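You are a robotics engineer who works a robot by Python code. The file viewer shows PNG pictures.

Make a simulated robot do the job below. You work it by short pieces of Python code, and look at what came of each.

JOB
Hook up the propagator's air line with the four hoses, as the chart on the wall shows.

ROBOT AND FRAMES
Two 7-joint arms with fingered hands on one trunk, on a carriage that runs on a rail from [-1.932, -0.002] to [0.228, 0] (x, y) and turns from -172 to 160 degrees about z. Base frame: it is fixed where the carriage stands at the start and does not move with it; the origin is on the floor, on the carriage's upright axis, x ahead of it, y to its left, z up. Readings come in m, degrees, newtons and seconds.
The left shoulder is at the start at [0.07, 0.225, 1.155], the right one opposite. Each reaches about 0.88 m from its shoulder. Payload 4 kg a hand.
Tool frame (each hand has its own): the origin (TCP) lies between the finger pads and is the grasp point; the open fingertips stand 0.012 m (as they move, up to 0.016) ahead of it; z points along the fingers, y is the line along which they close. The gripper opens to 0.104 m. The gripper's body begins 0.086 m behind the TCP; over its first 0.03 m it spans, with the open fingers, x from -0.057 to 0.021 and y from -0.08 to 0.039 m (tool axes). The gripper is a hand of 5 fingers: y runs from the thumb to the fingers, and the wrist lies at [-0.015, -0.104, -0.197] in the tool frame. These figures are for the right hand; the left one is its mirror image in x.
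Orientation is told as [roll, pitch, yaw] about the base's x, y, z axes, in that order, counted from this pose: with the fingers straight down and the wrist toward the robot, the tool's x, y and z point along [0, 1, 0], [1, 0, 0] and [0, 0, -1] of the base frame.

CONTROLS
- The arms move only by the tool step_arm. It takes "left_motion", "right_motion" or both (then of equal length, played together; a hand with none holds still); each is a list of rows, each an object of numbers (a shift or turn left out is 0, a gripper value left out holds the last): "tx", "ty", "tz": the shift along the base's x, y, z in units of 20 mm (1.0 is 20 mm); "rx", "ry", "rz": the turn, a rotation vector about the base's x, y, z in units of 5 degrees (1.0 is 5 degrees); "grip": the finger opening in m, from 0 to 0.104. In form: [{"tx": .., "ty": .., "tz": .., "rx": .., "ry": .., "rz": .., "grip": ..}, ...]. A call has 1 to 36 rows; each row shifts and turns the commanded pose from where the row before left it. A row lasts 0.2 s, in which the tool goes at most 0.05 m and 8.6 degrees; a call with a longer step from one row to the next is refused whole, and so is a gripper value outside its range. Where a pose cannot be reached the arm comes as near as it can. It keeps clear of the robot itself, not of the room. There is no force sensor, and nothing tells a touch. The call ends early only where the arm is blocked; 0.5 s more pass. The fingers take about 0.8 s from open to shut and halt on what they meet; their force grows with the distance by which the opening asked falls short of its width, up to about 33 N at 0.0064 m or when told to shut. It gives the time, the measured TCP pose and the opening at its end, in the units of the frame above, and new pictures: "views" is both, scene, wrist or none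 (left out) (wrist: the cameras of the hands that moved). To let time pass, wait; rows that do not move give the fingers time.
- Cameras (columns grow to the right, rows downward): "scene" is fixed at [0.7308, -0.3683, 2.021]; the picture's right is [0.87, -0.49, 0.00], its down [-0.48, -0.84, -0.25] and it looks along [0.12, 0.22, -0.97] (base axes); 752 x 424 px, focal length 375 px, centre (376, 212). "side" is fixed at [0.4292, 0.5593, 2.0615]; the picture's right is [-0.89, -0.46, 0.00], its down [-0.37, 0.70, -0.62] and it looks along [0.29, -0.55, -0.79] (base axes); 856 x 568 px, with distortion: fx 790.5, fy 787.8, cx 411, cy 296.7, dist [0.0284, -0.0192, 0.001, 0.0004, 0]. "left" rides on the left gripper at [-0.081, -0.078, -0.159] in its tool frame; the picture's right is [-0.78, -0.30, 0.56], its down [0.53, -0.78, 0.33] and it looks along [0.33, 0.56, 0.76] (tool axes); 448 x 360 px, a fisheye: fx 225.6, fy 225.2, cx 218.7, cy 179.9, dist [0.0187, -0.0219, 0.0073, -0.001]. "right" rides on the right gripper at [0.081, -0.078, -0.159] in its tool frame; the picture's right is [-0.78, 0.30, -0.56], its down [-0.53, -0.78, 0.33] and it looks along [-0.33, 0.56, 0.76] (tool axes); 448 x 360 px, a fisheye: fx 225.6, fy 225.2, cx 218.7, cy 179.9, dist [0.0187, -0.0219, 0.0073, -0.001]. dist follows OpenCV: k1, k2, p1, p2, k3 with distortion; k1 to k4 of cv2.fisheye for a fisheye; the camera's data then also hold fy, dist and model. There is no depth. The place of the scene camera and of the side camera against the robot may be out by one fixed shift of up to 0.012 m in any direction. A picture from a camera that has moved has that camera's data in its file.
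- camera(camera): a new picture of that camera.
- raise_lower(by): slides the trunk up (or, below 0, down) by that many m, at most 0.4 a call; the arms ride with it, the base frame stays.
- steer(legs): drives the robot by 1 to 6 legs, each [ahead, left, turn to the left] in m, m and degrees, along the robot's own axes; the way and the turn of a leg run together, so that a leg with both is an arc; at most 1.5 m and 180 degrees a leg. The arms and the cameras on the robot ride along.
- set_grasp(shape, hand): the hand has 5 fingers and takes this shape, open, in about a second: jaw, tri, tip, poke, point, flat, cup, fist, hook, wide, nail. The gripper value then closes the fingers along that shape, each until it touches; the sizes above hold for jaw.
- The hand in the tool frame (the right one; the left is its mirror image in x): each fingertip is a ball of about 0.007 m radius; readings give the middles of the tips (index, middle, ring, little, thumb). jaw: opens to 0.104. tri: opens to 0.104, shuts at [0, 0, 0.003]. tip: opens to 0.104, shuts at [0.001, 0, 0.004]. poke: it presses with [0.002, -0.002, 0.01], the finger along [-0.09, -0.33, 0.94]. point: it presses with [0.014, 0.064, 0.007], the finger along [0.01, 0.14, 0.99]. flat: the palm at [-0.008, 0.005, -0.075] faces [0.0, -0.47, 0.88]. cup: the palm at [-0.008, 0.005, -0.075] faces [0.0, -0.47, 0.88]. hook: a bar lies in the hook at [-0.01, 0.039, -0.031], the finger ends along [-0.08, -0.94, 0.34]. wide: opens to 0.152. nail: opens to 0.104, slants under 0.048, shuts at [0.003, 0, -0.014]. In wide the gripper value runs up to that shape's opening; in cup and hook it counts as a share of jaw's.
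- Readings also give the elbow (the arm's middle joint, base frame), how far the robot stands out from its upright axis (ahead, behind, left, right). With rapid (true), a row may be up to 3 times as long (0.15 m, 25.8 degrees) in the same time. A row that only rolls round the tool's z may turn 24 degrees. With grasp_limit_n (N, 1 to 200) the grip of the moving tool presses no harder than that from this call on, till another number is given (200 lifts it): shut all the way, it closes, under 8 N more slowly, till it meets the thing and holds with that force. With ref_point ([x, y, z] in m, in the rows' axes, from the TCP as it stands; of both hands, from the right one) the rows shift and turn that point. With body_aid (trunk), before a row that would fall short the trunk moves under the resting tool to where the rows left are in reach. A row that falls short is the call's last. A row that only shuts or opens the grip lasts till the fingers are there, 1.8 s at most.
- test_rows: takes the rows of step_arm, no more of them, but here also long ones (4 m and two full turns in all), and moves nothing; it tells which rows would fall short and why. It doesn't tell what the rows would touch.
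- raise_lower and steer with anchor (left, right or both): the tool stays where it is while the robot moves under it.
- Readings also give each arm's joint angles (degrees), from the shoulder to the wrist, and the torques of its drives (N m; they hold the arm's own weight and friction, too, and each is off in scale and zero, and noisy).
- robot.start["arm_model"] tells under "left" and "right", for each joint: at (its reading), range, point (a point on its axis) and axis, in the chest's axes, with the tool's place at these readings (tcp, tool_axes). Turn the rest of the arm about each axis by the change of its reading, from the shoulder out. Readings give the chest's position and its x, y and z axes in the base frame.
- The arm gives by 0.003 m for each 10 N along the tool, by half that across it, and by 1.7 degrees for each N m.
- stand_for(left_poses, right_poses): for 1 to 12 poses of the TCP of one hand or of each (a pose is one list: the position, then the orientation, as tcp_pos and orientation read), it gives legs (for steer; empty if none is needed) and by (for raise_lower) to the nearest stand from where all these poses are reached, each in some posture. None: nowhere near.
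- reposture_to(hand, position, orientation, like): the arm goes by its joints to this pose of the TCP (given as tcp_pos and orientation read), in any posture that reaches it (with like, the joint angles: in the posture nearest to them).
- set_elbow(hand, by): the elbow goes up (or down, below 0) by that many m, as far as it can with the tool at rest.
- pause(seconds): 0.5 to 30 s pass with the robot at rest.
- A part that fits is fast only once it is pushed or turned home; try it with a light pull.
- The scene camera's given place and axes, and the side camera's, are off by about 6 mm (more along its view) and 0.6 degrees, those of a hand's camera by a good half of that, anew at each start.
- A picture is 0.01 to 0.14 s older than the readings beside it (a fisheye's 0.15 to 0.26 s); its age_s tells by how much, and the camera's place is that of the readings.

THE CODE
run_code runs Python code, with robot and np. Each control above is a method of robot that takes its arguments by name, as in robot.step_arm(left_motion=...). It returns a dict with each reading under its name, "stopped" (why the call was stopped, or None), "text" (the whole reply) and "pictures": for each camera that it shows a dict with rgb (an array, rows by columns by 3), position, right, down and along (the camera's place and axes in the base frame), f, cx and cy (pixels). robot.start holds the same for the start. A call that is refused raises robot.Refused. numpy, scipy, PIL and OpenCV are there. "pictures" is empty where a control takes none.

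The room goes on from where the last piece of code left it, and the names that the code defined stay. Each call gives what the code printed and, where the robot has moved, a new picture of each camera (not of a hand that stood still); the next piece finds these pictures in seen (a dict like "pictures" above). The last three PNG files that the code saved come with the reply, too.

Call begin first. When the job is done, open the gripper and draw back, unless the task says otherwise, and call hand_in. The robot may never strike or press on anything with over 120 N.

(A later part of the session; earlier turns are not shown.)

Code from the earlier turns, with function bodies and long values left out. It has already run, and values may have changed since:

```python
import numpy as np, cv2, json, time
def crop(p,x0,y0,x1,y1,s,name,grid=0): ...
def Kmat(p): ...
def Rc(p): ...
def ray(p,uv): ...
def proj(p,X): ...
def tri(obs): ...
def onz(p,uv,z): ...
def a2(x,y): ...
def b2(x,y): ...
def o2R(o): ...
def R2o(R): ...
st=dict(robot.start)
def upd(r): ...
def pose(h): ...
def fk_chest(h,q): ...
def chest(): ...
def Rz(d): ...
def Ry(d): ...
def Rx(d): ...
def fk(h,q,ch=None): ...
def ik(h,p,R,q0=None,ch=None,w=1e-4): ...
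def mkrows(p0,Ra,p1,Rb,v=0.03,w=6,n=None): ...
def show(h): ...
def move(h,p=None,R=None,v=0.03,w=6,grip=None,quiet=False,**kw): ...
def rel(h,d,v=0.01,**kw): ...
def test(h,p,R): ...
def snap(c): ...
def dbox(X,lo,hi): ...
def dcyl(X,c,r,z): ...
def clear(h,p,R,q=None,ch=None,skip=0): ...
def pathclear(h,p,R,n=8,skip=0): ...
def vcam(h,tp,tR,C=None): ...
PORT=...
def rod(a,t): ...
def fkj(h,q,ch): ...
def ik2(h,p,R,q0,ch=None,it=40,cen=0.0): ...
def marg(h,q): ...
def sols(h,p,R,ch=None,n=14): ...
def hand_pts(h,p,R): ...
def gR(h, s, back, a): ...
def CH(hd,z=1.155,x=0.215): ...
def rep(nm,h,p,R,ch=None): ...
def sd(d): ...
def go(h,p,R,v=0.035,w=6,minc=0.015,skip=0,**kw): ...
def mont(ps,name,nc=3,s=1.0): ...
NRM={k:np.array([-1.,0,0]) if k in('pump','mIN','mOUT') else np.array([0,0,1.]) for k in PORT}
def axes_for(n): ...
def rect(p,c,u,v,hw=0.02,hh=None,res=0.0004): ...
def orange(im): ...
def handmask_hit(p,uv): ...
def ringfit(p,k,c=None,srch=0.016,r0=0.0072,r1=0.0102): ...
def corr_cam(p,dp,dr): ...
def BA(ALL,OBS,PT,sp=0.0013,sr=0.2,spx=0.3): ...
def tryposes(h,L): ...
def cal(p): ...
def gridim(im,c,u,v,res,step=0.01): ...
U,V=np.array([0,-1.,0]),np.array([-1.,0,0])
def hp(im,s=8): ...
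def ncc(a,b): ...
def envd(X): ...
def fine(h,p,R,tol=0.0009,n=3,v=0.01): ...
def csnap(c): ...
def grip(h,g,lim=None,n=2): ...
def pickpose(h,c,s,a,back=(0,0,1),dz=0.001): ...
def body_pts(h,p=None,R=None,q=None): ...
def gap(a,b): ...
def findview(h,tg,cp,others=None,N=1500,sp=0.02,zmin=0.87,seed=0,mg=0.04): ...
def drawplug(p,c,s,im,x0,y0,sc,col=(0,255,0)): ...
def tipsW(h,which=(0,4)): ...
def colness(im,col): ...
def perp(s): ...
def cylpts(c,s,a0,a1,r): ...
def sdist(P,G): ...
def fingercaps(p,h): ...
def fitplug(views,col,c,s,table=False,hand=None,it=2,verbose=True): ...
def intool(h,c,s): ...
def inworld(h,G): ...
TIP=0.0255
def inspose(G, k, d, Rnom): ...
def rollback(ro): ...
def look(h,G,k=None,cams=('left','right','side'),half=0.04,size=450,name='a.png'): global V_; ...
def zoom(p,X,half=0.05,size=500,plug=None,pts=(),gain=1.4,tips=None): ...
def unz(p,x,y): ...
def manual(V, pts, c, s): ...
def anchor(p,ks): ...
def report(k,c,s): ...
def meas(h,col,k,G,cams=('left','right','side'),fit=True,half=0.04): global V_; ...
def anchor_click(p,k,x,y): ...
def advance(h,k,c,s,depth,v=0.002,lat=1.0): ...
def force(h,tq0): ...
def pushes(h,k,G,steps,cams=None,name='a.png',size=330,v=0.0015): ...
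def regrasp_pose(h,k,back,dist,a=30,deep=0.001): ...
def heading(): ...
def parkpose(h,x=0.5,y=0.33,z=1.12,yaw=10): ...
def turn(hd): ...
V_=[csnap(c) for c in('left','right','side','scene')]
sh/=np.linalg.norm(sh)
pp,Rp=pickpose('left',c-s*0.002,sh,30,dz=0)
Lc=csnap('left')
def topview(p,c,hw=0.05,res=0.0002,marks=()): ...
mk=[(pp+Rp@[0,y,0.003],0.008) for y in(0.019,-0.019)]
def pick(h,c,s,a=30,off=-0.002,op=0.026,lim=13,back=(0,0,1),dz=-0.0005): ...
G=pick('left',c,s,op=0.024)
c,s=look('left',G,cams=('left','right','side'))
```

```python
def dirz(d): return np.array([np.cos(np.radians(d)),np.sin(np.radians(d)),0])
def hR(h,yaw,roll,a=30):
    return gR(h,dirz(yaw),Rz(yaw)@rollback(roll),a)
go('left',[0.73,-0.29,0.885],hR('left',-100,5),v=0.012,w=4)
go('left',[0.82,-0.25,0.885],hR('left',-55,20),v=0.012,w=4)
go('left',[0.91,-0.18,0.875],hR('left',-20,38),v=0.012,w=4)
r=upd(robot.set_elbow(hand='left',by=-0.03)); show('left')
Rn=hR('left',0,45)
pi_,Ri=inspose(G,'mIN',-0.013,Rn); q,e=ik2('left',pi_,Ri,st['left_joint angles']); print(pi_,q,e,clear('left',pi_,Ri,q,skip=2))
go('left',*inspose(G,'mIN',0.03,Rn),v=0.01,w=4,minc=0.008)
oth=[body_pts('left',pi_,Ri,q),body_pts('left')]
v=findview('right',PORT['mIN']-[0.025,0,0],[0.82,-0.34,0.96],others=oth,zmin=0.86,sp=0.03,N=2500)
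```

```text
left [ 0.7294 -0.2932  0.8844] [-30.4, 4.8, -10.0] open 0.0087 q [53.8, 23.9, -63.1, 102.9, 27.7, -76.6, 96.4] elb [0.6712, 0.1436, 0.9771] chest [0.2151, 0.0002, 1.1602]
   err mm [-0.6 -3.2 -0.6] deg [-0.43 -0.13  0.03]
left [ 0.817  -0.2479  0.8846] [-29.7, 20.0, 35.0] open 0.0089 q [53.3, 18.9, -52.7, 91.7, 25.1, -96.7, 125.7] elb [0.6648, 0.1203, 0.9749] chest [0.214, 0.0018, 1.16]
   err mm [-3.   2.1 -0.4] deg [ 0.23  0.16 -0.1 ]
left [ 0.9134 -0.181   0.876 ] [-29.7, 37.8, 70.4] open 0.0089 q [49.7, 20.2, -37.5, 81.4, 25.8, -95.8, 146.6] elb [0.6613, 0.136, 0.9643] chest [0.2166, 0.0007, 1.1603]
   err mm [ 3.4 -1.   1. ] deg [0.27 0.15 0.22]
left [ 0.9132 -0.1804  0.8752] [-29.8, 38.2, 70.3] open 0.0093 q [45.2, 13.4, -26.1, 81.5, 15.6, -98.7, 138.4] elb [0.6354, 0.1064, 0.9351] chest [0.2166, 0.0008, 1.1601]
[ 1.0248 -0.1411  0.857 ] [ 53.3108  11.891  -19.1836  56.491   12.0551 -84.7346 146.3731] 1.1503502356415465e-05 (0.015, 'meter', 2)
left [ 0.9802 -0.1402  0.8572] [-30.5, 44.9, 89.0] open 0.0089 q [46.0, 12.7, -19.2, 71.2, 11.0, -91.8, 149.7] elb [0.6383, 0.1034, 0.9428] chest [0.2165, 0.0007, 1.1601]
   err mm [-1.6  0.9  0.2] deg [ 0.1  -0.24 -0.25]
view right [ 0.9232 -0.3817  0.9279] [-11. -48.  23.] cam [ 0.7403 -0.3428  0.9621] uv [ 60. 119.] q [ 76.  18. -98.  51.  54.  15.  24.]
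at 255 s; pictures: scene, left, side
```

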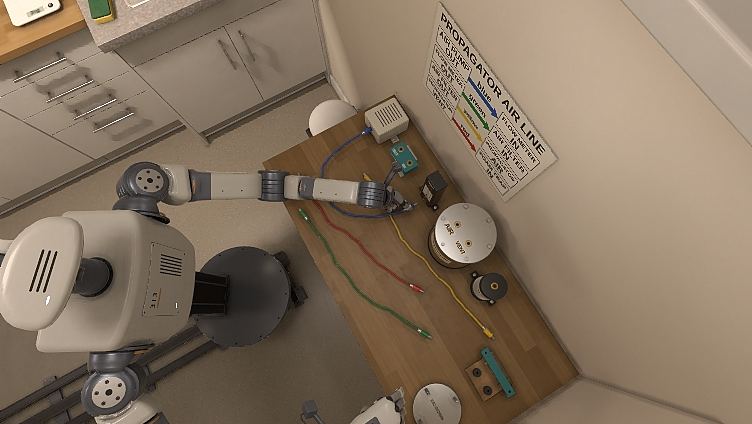

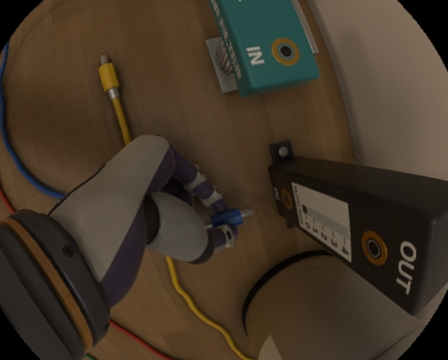

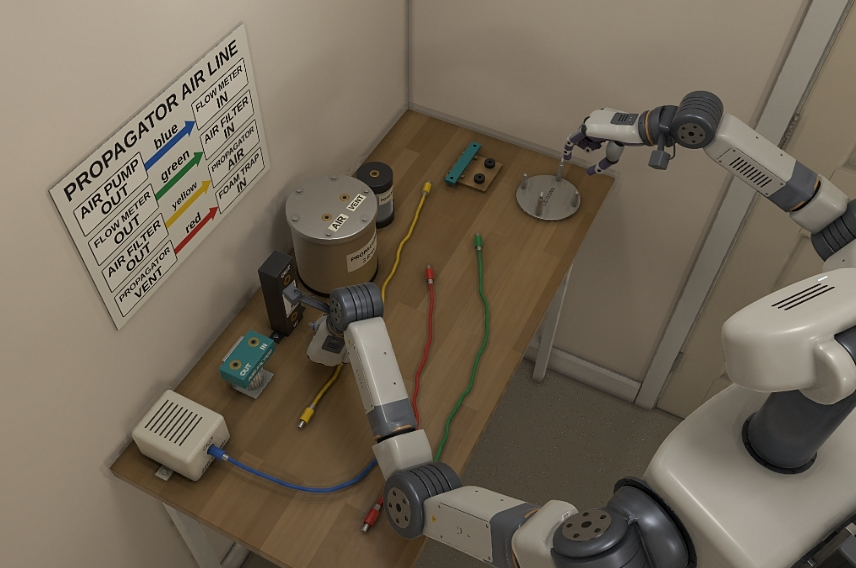

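```python
go('right',[0.8,-0.47,1.0],o2R([-5,-35,15]),v=0.03)
go('right',*v,v=0.02)
go('left',*inspose(G,'mIN',0.012,Rn),v=0.005,w=4,minc=0.008)
c,s=meas('left','blue','mIN',G,cams=('left','right','scene'),fit=False)
```

```text
right [ 0.7995 -0.4681  0.9983] [-5.3, -35.2, 15.0] open 0.0358 q [59.9, 37.6, -51.1, 81.6, 75.0, -32.5, -16.6] elb [0.292, -0.5185, 1.0281] chest [0.2165, 0.0007, 1.1601]
   err mm [-0.5  1.9 -1.7] deg [-0.19 -0.26 -0.17]
right [ 0.9262 -0.384   0.9297] [-11.1, -47.4, 23.5] open 0.0358 q [54.8, 8.5, -38.6, 49.7, 101.4, -23.2, -73.8] elb [0.3998, -0.3988, 0.9768] chest [0.2162, 0.0005, 1.1601]
   err mm [ 3.  -2.3  1.8] deg [-0.09  0.45  0.24]
left [ 1.0007 -0.1406  0.8562] [-30.3, 45.2, 89.6] open 0.0089 q [49.1, 12.1, -18.6, 64.8, 11.1, -88.7, 148.4] elb [0.6501, 0.0948, 0.9557] chest [0.2165, 0.0007, 1.1601]
   err mm [ 0.9  0.5 -0.8] deg [-0.2  -0.1   0.21]
tip rel port mm [-11.1   0.6  -0.7] depth -11.1 angle 0.2 s [1.     0.0036 0.0017]
at 261 s; pictures: scene, right, left, side, a.png
```

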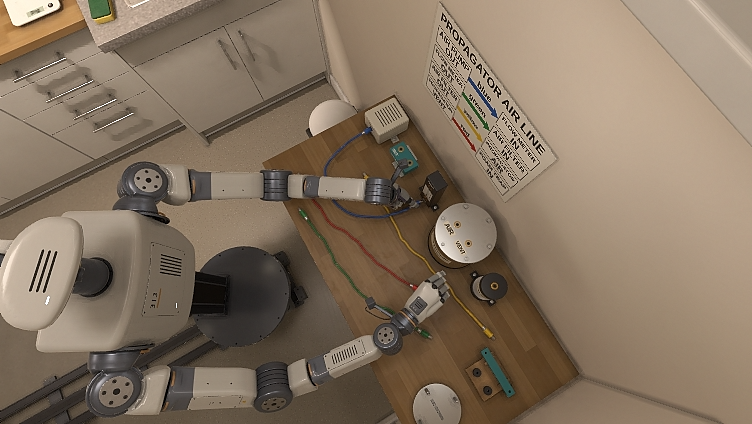

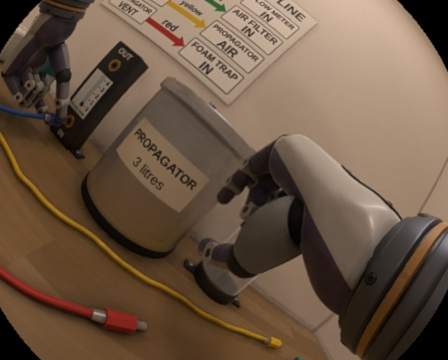

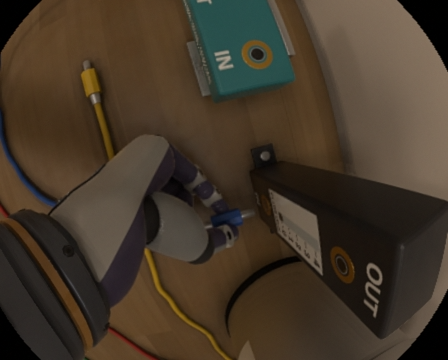

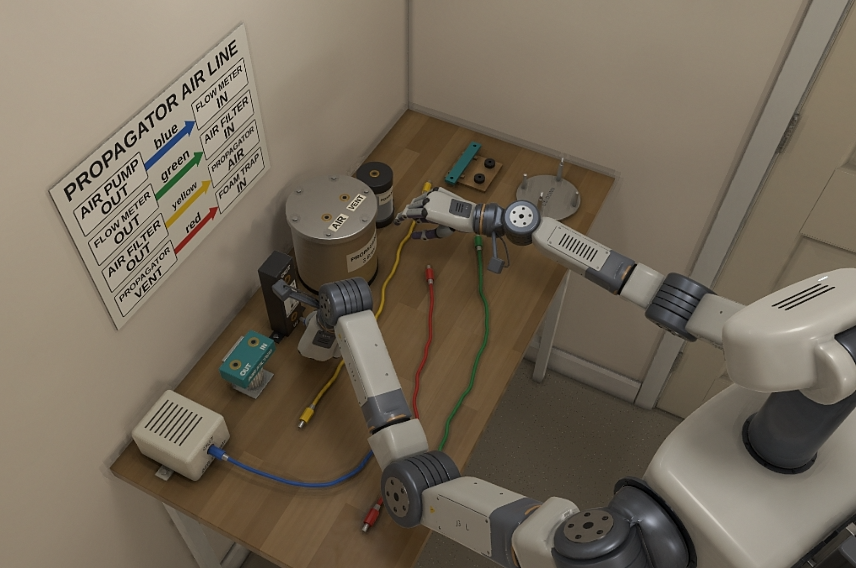

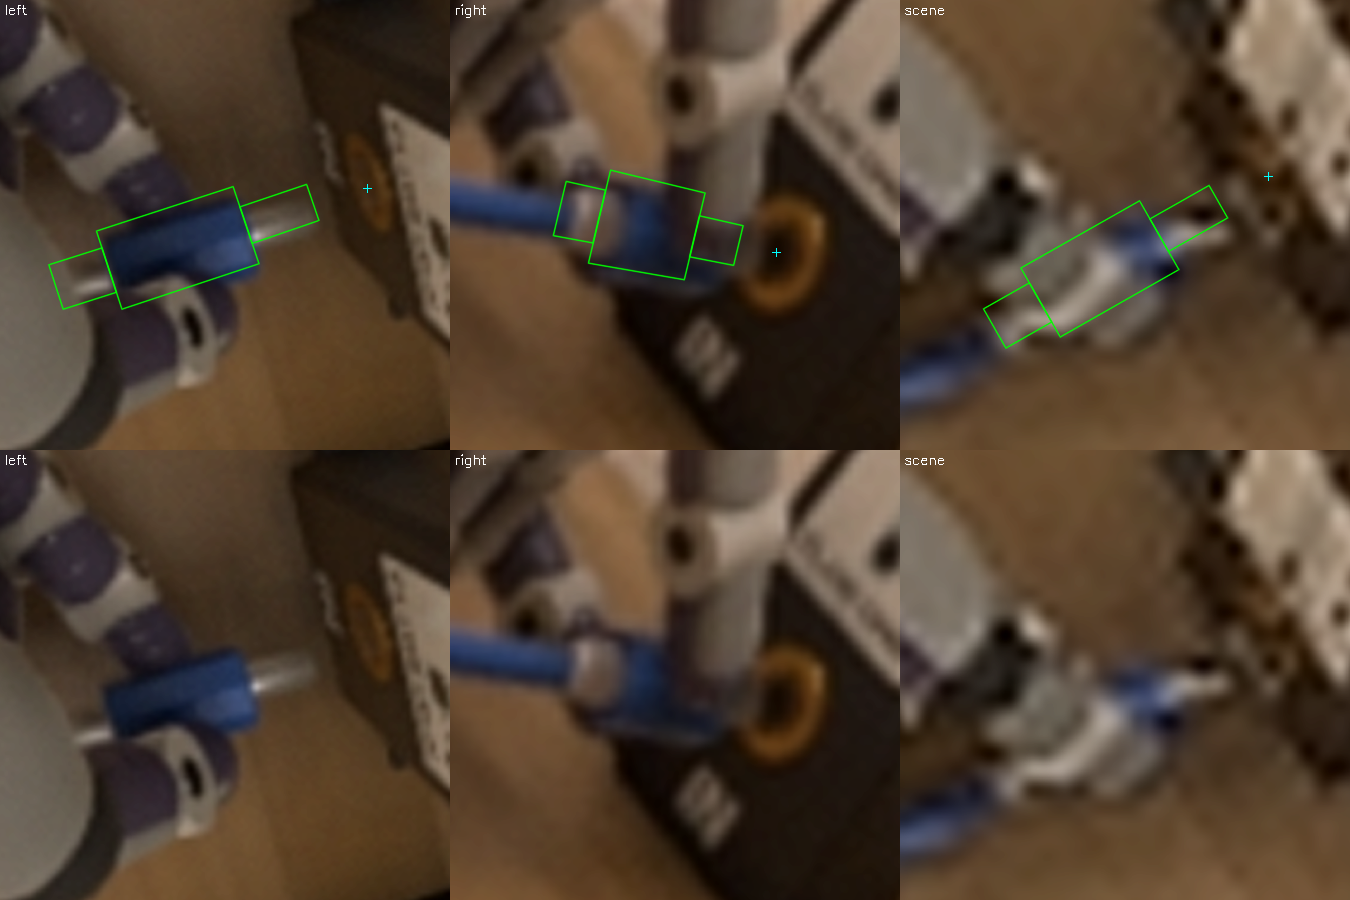

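```python
anchor_click(V_[0],'mIN',369,183)
ca,sa=fitplug(V_[:2],'blue',c,s,hand='left',it=3); report('mIN',ca,sa)
cm,sm=manual(V_,[(0,316,213,TIP),(0,252,238,0.013),(0,112,268,-0.013),(1,580,220,-0.023),(1,700,245,None),(2,1230,230,TIP),(2,995,338,-0.023)],c,s); report('mIN',cm,sm)
m=c+s*0.01
mont([zoom(p,m,0.04,450,(ca,sa),[PORT['mIN']],gain=2) for p in V_]+[zoom(p,m,0.04,450,(cm,sm),[PORT['mIN']],gain=2) for p in V_],'a.png',3)
```

```text
plug blue [ 1.0035 -0.145   0.855 ] [0.9973 0.0228 0.0695] tip [ 1.0289 -0.1444  0.8568]
tip rel port mm [-11.6  -1.3   0.1] depth -11.6 angle 4.2 s [0.9973 0.0228 0.0695]
manual [ 1.0041 -0.1457  0.8556] [ 0.9987 -0.0446 -0.0265] tip [ 1.0296 -0.1469  0.8549] res 1.67
tip rel port mm [-10.9  -3.7  -1.7] depth -10.9 angle 3.0 s [ 0.9987 -0.0446 -0.0265]
at 261 s; pictures: a.png
```

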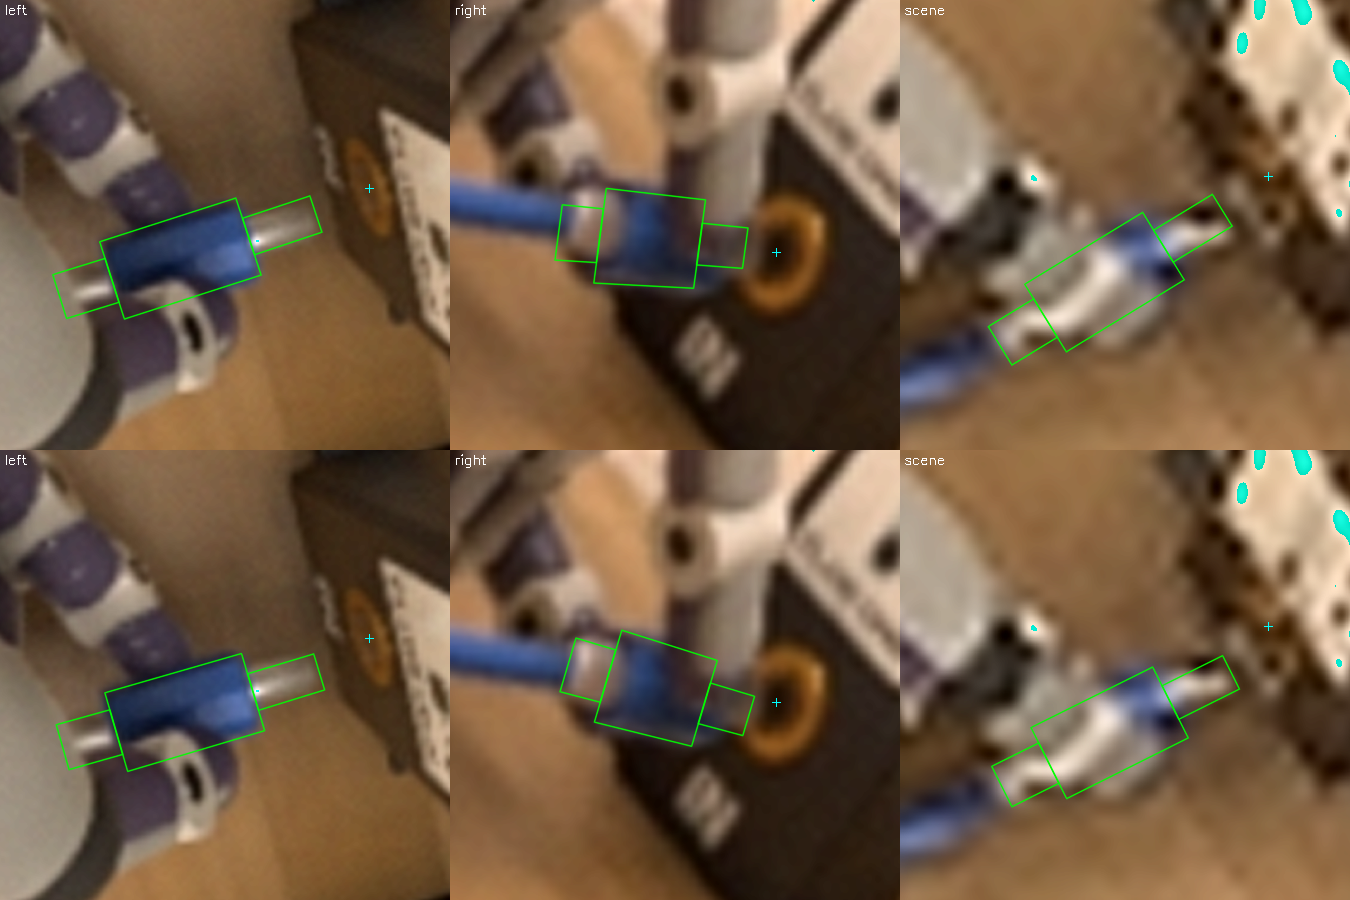

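```python
c=(ca+cm)/2; s=sa*0.4+sm*0.6; s/=np.linalg.norm(s); G=intool('left',c,s)
advance('left','mIN',c,s,-0.002)
c,s=meas('left','blue','mIN',G,cams=('left','right','scene'),fit=False,half=0.035)
```

```text
left [ 1.0091 -0.1394  0.8579] [-30.3, 45.2, 89.6] open 0.0089 q [50.5, 12.1, -18.3, 62.0, 11.2, -87.4, 147.4] elb [0.6511, 0.0905, 0.9604] chest [0.2166, 0.0007, 1.1601]
tip rel port mm [-2.8 -1.5  0.6] depth -2.8 angle 1.2 s [ 0.9998 -0.0176  0.0119]
at 263 s; pictures: scene, left, side, a.png
```

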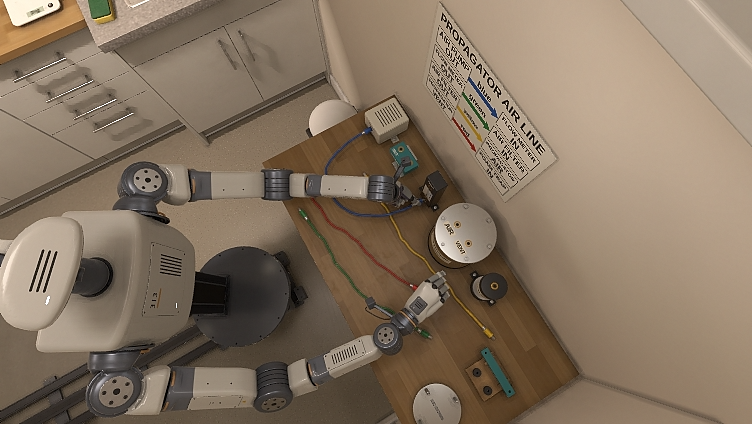

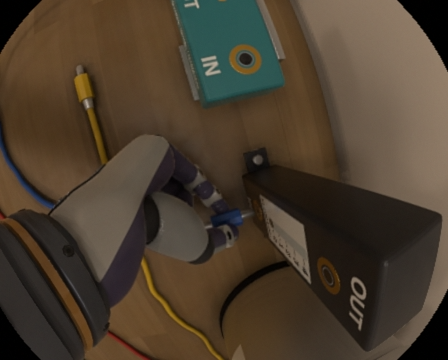

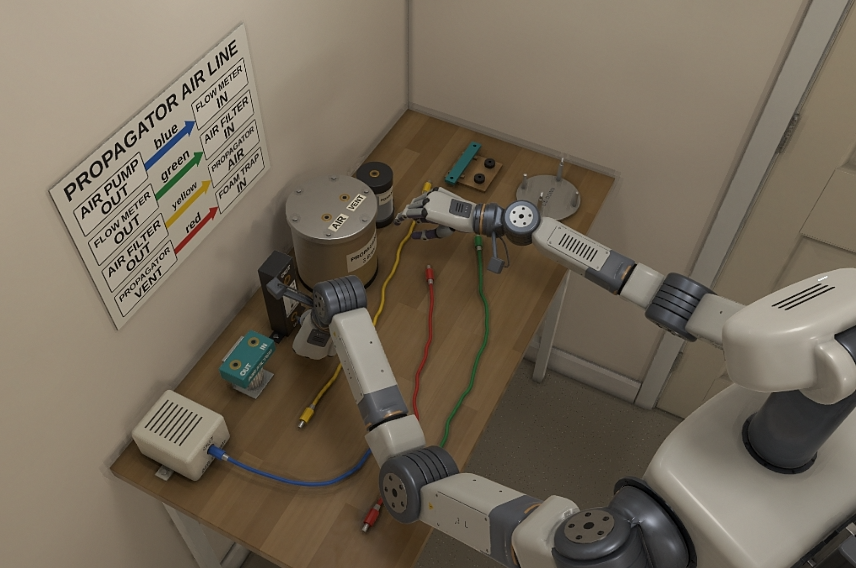

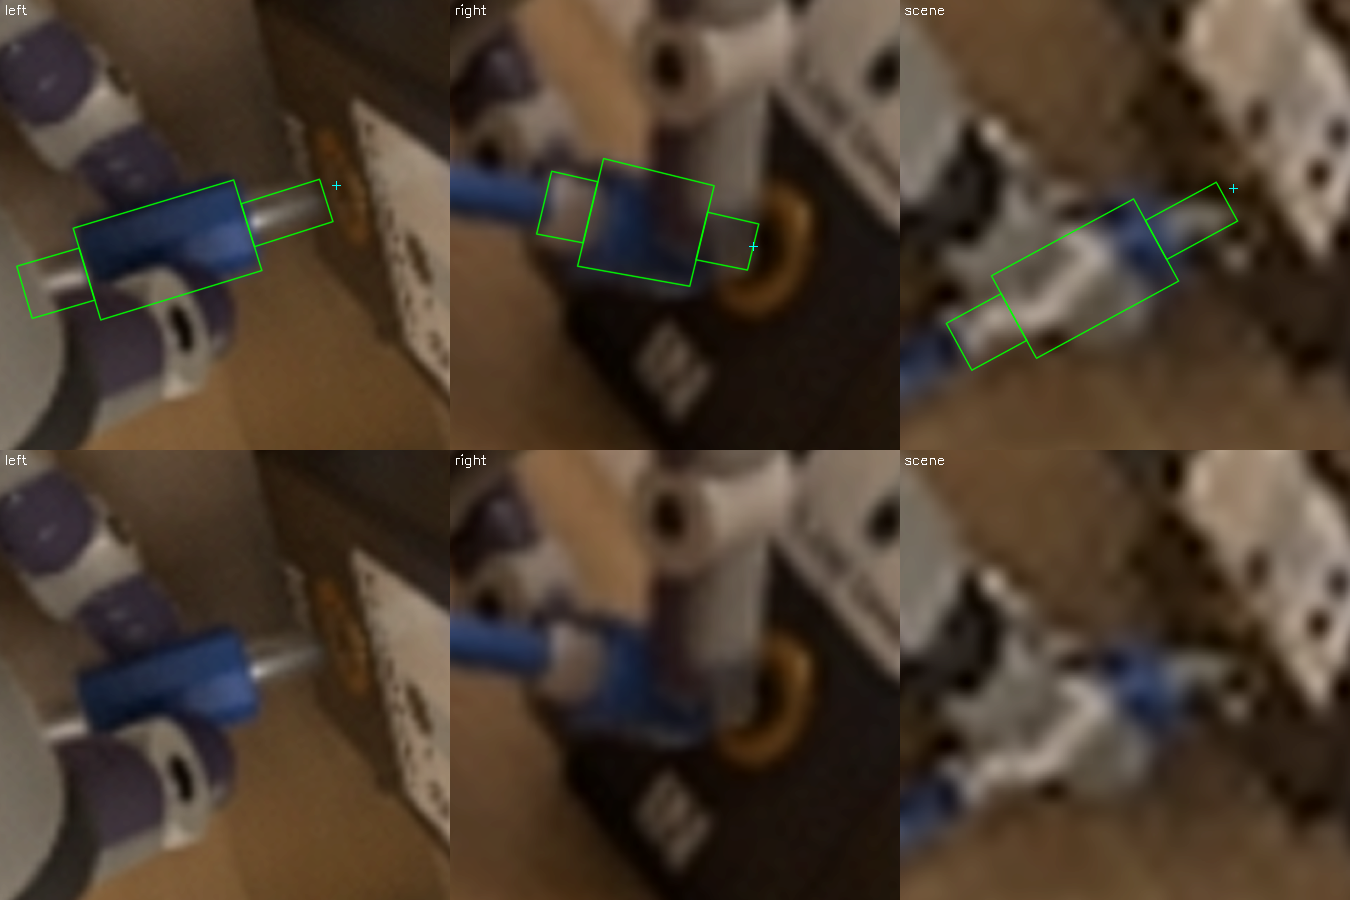

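```python
pushes('left','mIN',G,[np.array([0,0.002,-0.0003]),0.005,0.003,0.003])
```

```text
step [ 0.      0.002  -0.0003] nominal tip [-3.2  0.6 -0.6] F [ 0.3  0.4 -0.1] open 0.0089 [-0.0013, 0.0099, 0.0038] [0.0004, -0.0142, 0.0021]
step 0.005 nominal tip [1.2 1.2 0.5] F [ 1.   0.7 -0.8] open 0.0076 [-0.001, 0.0114, 0.0037] [0.0012, -0.0132, 0.0028]
step 0.003 nominal tip [3.7 0.8 0.6] F [3.5 0.1 0.4] open 0.0088 [-0.001, 0.0114, 0.0037] [0.0012, -0.0132, 0.0028]
step 0.003 nominal tip [ 4.3  0.9 -0.3] F [ 5.3 -0.1  0.4] open 0.0091 [-0.001, 0.0114, 0.0037] [0.0022, -0.0135, 0.0022]
at 266 s; pictures: scene, left, side, a.png
```

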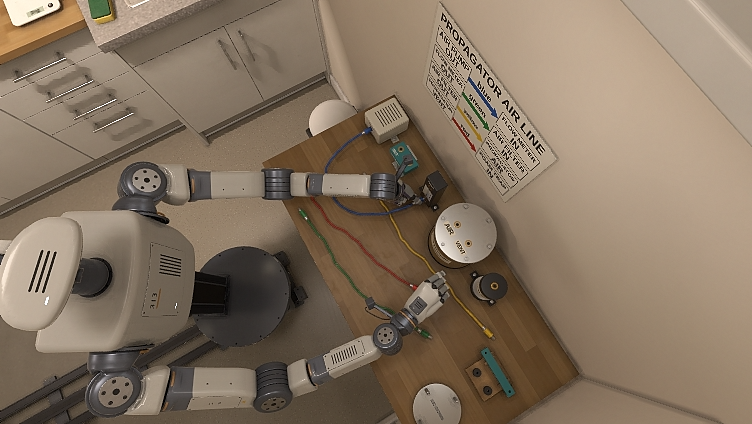

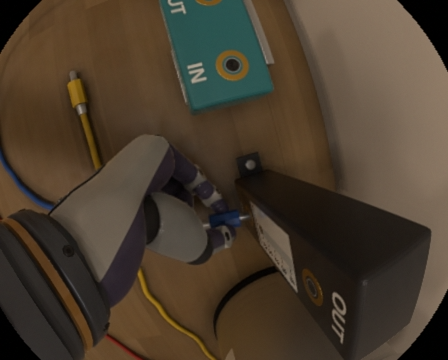

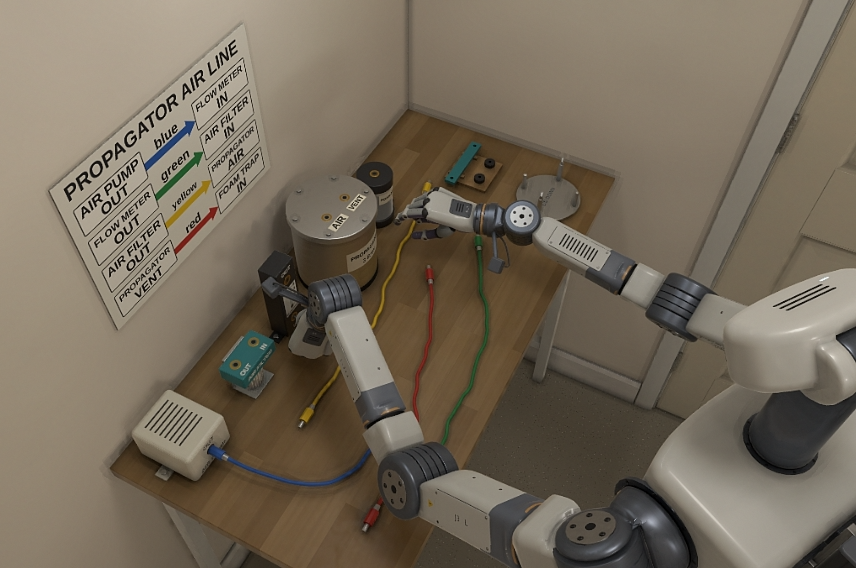

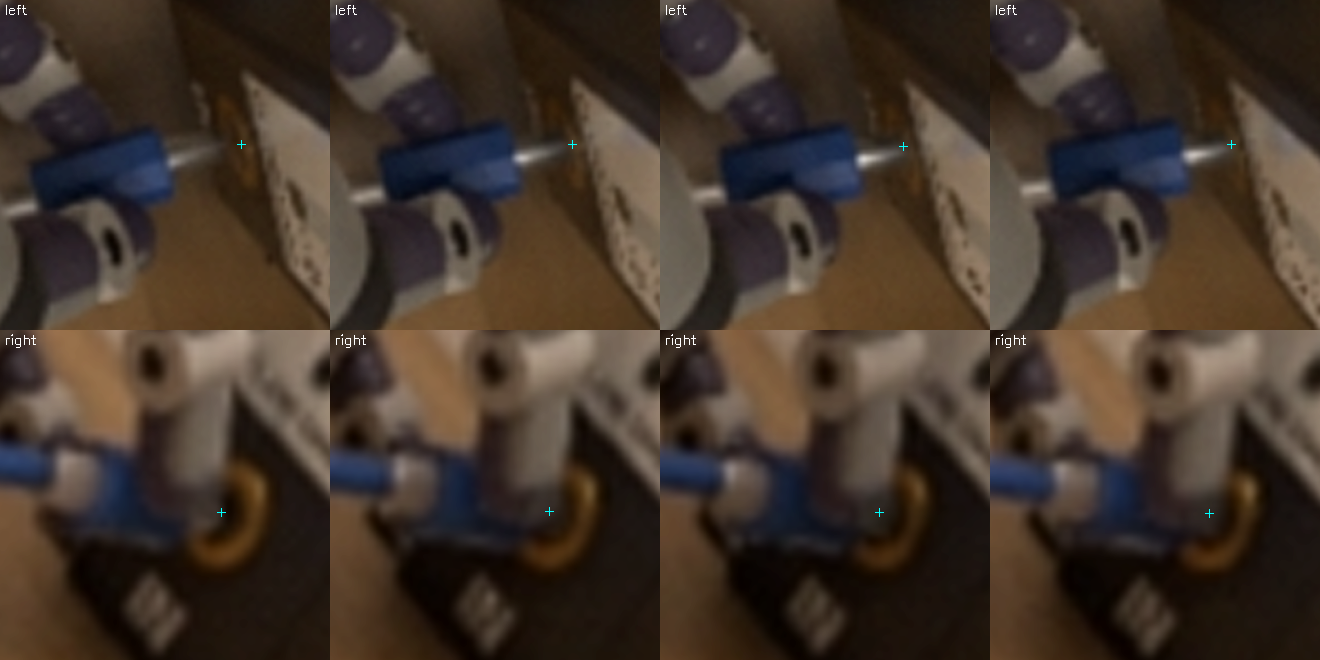

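```python
def ideal(k,depth,cams,half=0.035,gain=1.8,size=450):
    global V_
    n=-NRM[k]; c0=PORT[k]+n*(depth-TIP); V_=[csnap(c) for c in cams]
    mont([zoom(p,c0,half,size,(c0,n),[PORT[k]],gain=gain) for p in V_]+[zoom(p,c0,half,size,gain=gain) for p in V_],'a.png',len(V_)); return c0,n
c0,n=ideal('mIN',0.004,('left','right','scene'))
```

```text
at 266 s; pictures: a.png
```

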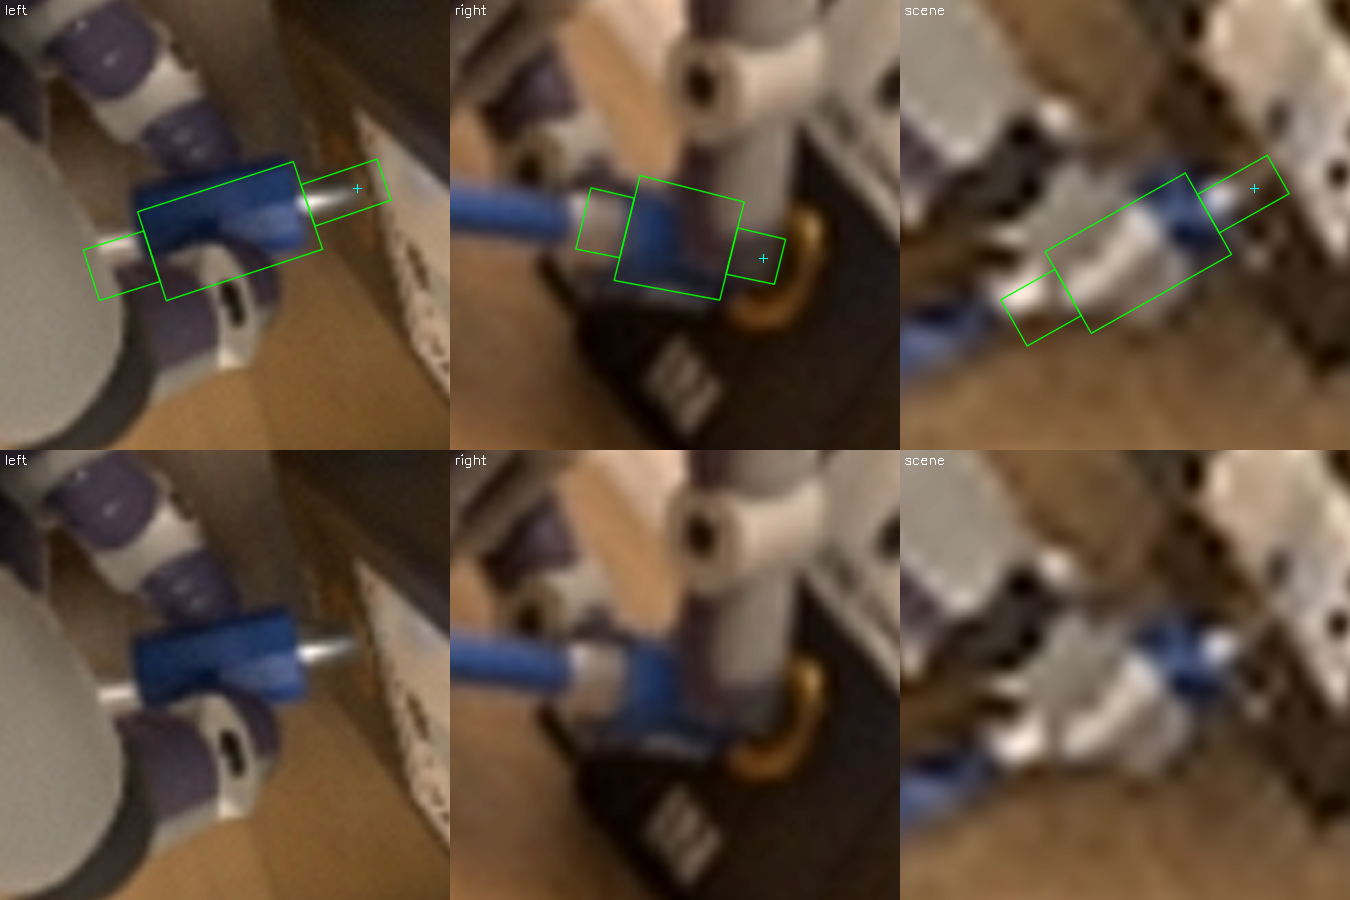

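```python
pushes('left','mIN',G,[np.array([-0.001,-0.0015,0]),np.array([0,-0.0015,0]),0.002,0.002])
```

```text
step [-0.001  -0.0015  0.    ] nominal tip [ 4.2  0.7 -0.1] F [-0.2 -0.6 -1.1] open 0.009 [-0.001, 0.0114, 0.0037] [0.0013, -0.0134, 0.0032]
step [ 0.     -0.0015  0.    ] nominal tip [ 6.3 -2.   0.1] F [-1.5 -0.5 -0.2] open 0.0091 [-0.001, 0.0114, 0.0037] [-0.0001, -0.0131, 0.0024]
step 0.002 nominal tip [ 6.7 -2.7  0.2] F [ 0.4 -0.9  0.1] open 0.0091 [-0.001, 0.0114, 0.0037] [-0.0001, -0.0131, 0.0024]
step 0.002 nominal tip [ 8.1 -2.3  1.6] F [ 3.1 -1.7  0. ] open 0.0092 [-0.001, 0.0114, 0.0037] [-0.0001, -0.0131, 0.0024]
at 269 s; pictures: scene, left, side, a.png
```

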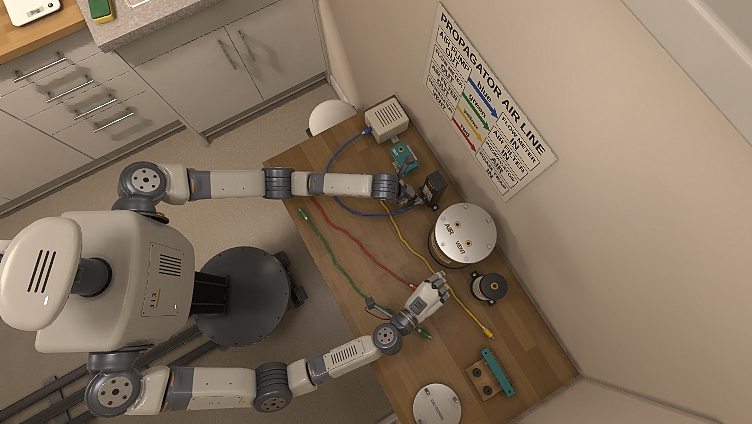

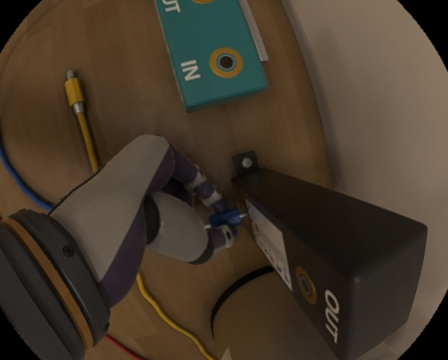

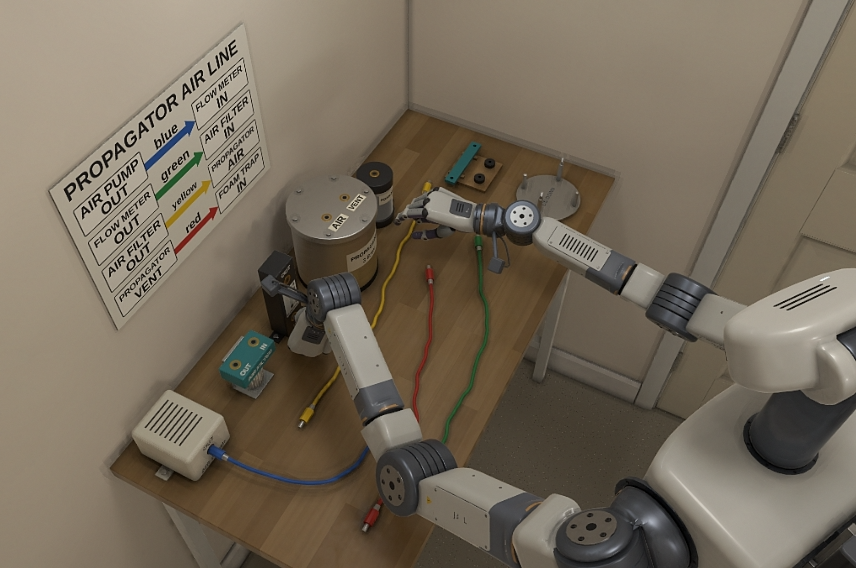

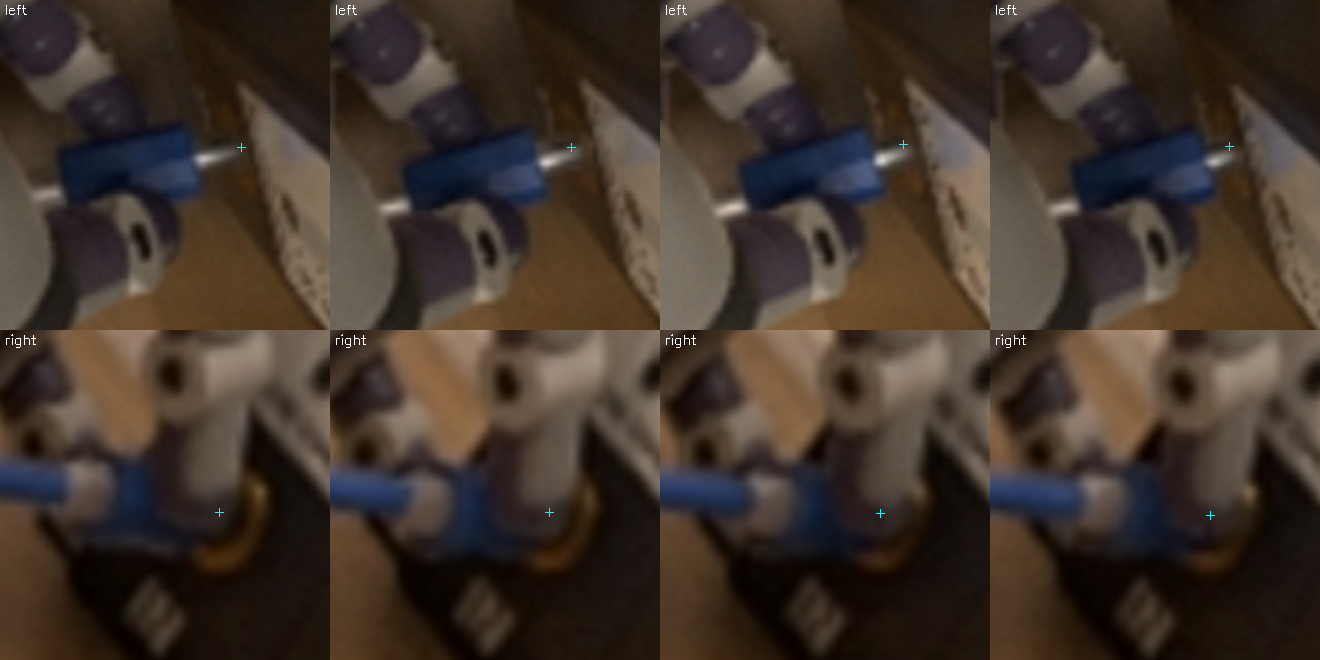

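```python
grip('left',0,lim=26)
c0,n=ideal('mIN',0.0075,('left','right','scene'))
```

```text
left opening 0.0081 tips [-0.0019, 0.01, 0.0048] [0.0079, -0.0024, -0.0588] [-0.0001, -0.0121, 0.0024]
at 270 s; pictures: scene, side, a.png
```

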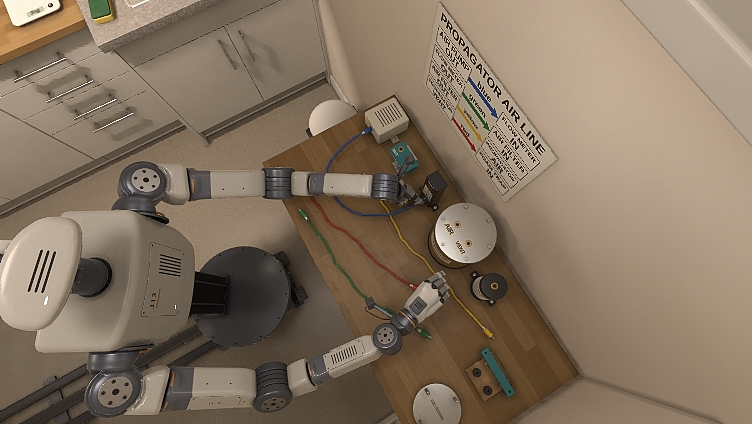

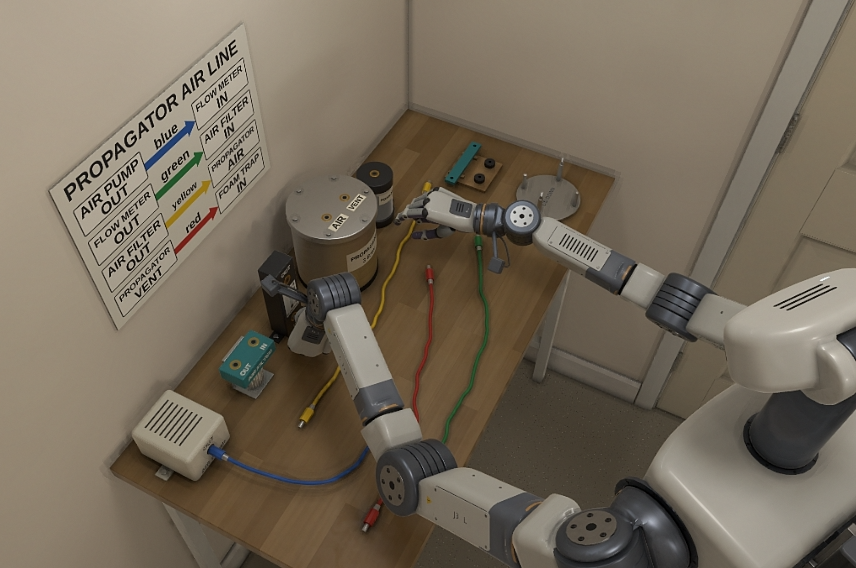

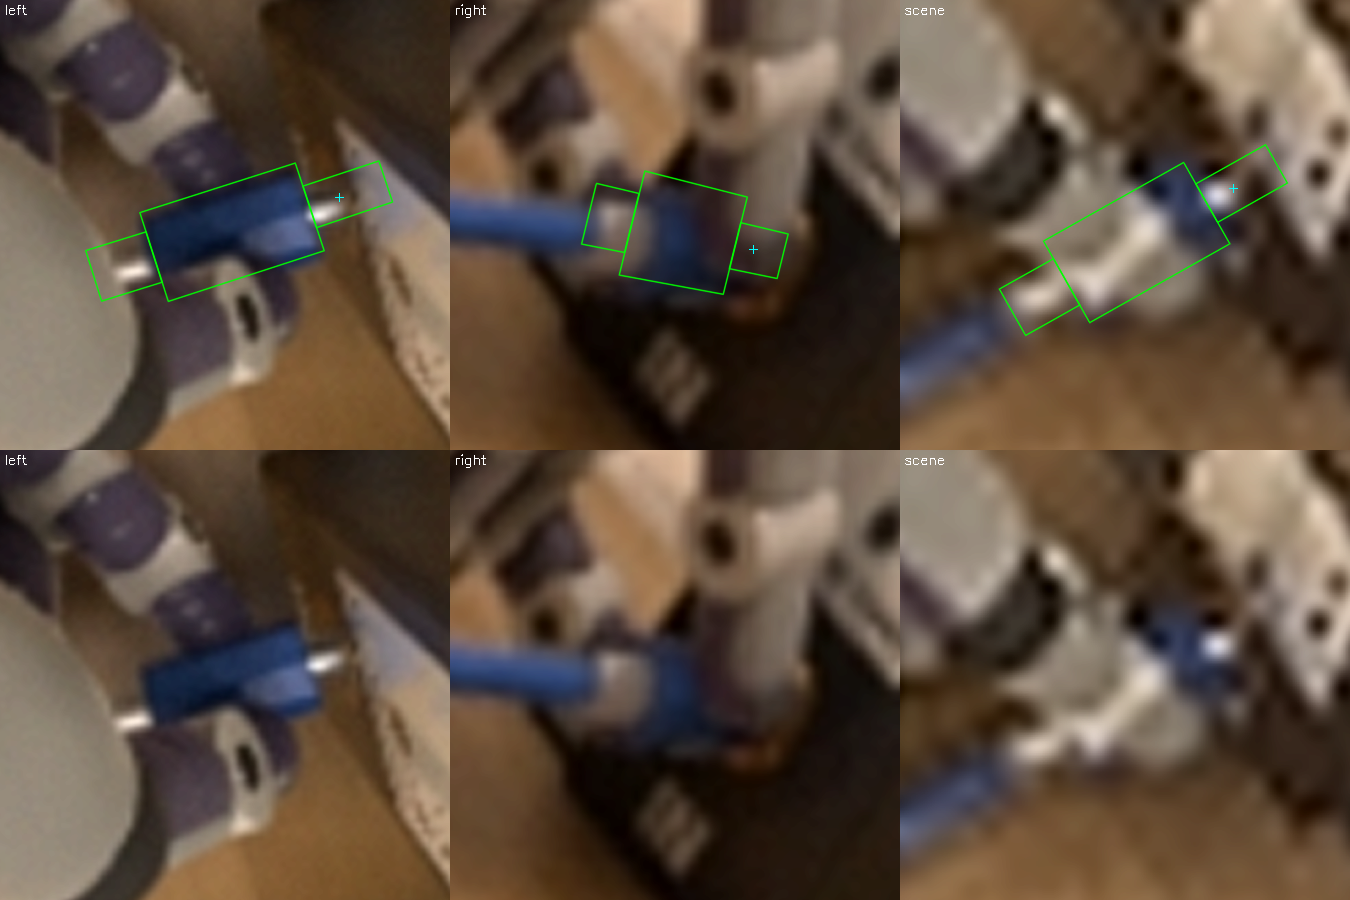

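```python
pushes('left','mIN',G,[0.003,0.003,0.003,0.002])
```

```text
step 0.003 nominal tip [ 9.6 -2.2  0.3] F [ 3.9 -0.4 -1.1] open 0.0078 [-0.0004, 0.0116, 0.0043] [0.001, -0.0113, 0.0021]
step 0.003 nominal tip [ 9.3 -3.1 -0.5] F [ 7.5 -0.1 -0.6] open 0.0078 [-0.0004, 0.0116, 0.0043] [0.001, -0.0113, 0.0021]
step 0.003 nominal tip [14.2 -1.7  0.7] F [ 4.2 -1.   0.3] open 0.0077 [-0.0004, 0.0116, 0.0043] [0.0, -0.0126, 0.0023]
step 0.002 nominal tip [14.3 -1.7  0.6] F [10.  -1.7 -0.1] open 0.0077 [-0.0004, 0.0116, 0.0043] [0.0011, -0.0112, 0.0016]
at 272 s; pictures: scene, left, side, a.png
```

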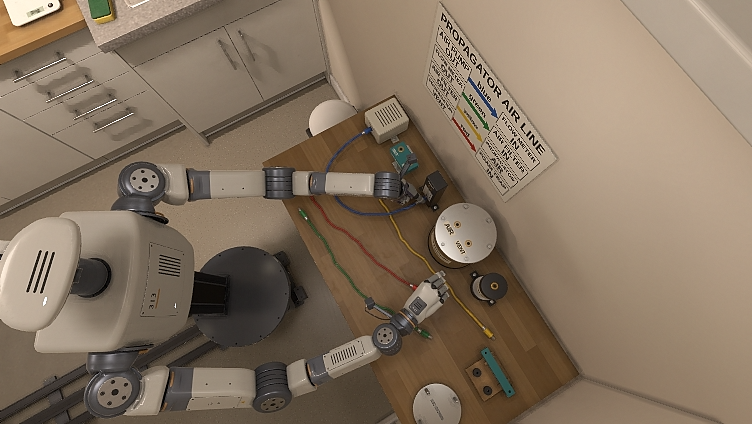

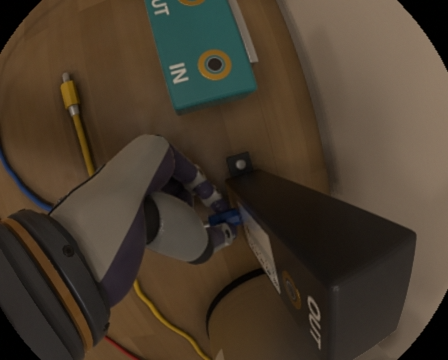

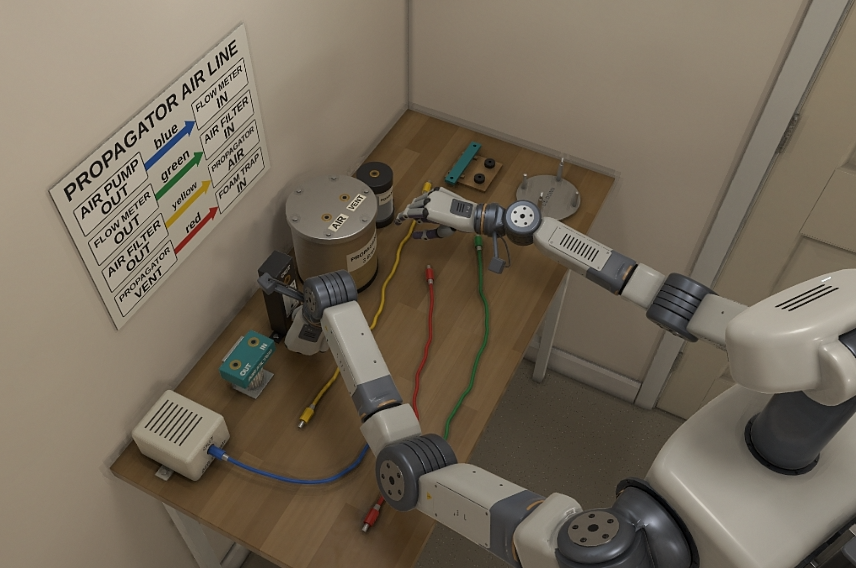

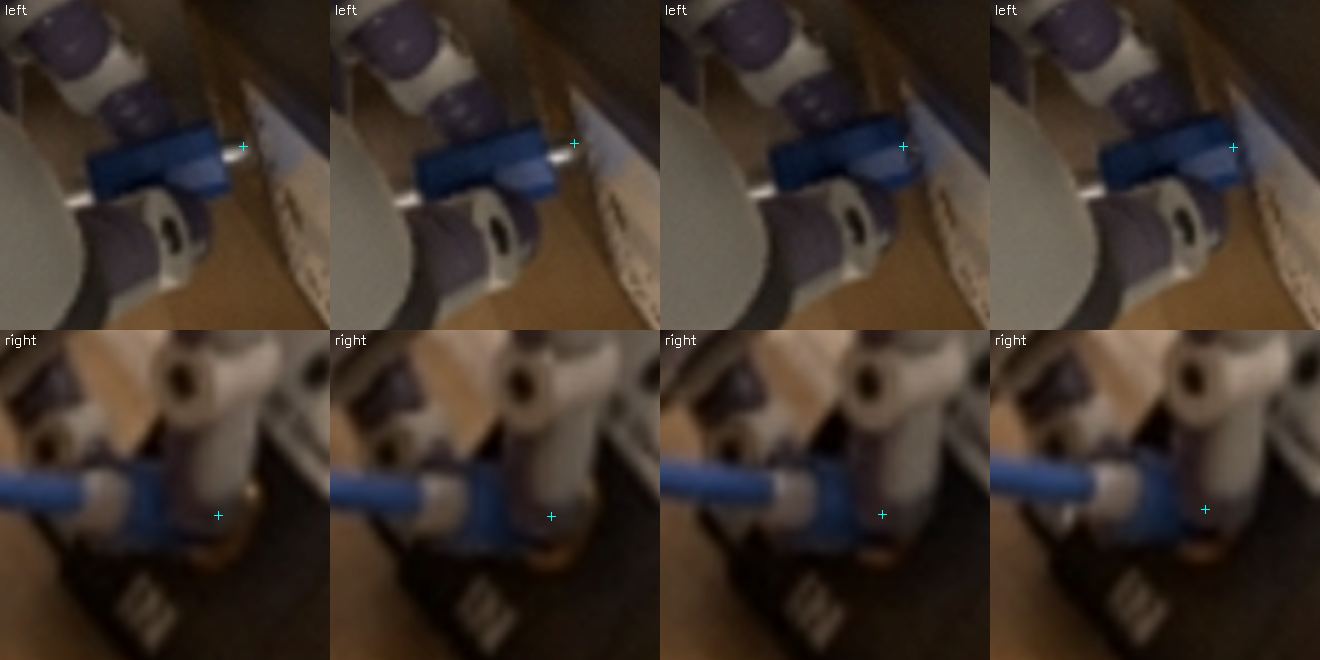

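```python
pushes('left','mIN',G,[-0.008,-0.004,0.006,-0.003],name='b.png')
grip('left',0.032,lim=12)
rel('left',np.array(rollback(45))*0.025+[-0.02,0,0],v=0.008)
go('left',[0.9,-0.05,0.98],hR('left',-25,25),v=0.025)
c0,n=ideal('mIN',0.0125,('left','right','side'))
```

```text
step -0.008 nominal tip [13.5 -2.8  1.4] F [-15.5   5.    0.2] open 0.0077 [-0.0011, 0.0097, 0.0031] [-0.0012, -0.0117, 0.0027]
step -0.004 nominal tip [11.4 -2.5  0.7] F [-20.8   3.9  -1.6] open 0.0077 [-0.0011, 0.0097, 0.0031] [-0.0021, -0.0124, 0.0031]
step 0.006 nominal tip [12.7 -3.   0. ] F [-12.    2.5  -1.8] open 0.0075 [-0.0011, 0.0097, 0.0031] [-0.0016, -0.0134, 0.0036]
step -0.003 nominal tip [12.3 -2.9  0. ] F [-16.2   2.3  -0.9] open 0.0075 [-0.0011, 0.0097, 0.0031] [-0.0016, -0.0134, 0.0036]
left opening 0.0332 tips [-0.0005, 0.0235, 0.003] [0.008, -0.0039, -0.0483] [0.0003, -0.0244, 0.0023]
left [ 0.9029 -0.0476  0.9803] [-30.2, 24.9, 65.3] open 0.0332 q [51.0, 35.0, -30.6, 102.0, 29.6, -115.0, 134.2] elb [0.6787, 0.2184, 0.9923] chest [0.2151, 0.0003, 1.1604]
   err mm [2.9 2.4 0.3] deg [ 0.01 -0.21  0.38]
at 281 s; pictures: scene, left, side, b.png, a.png
```

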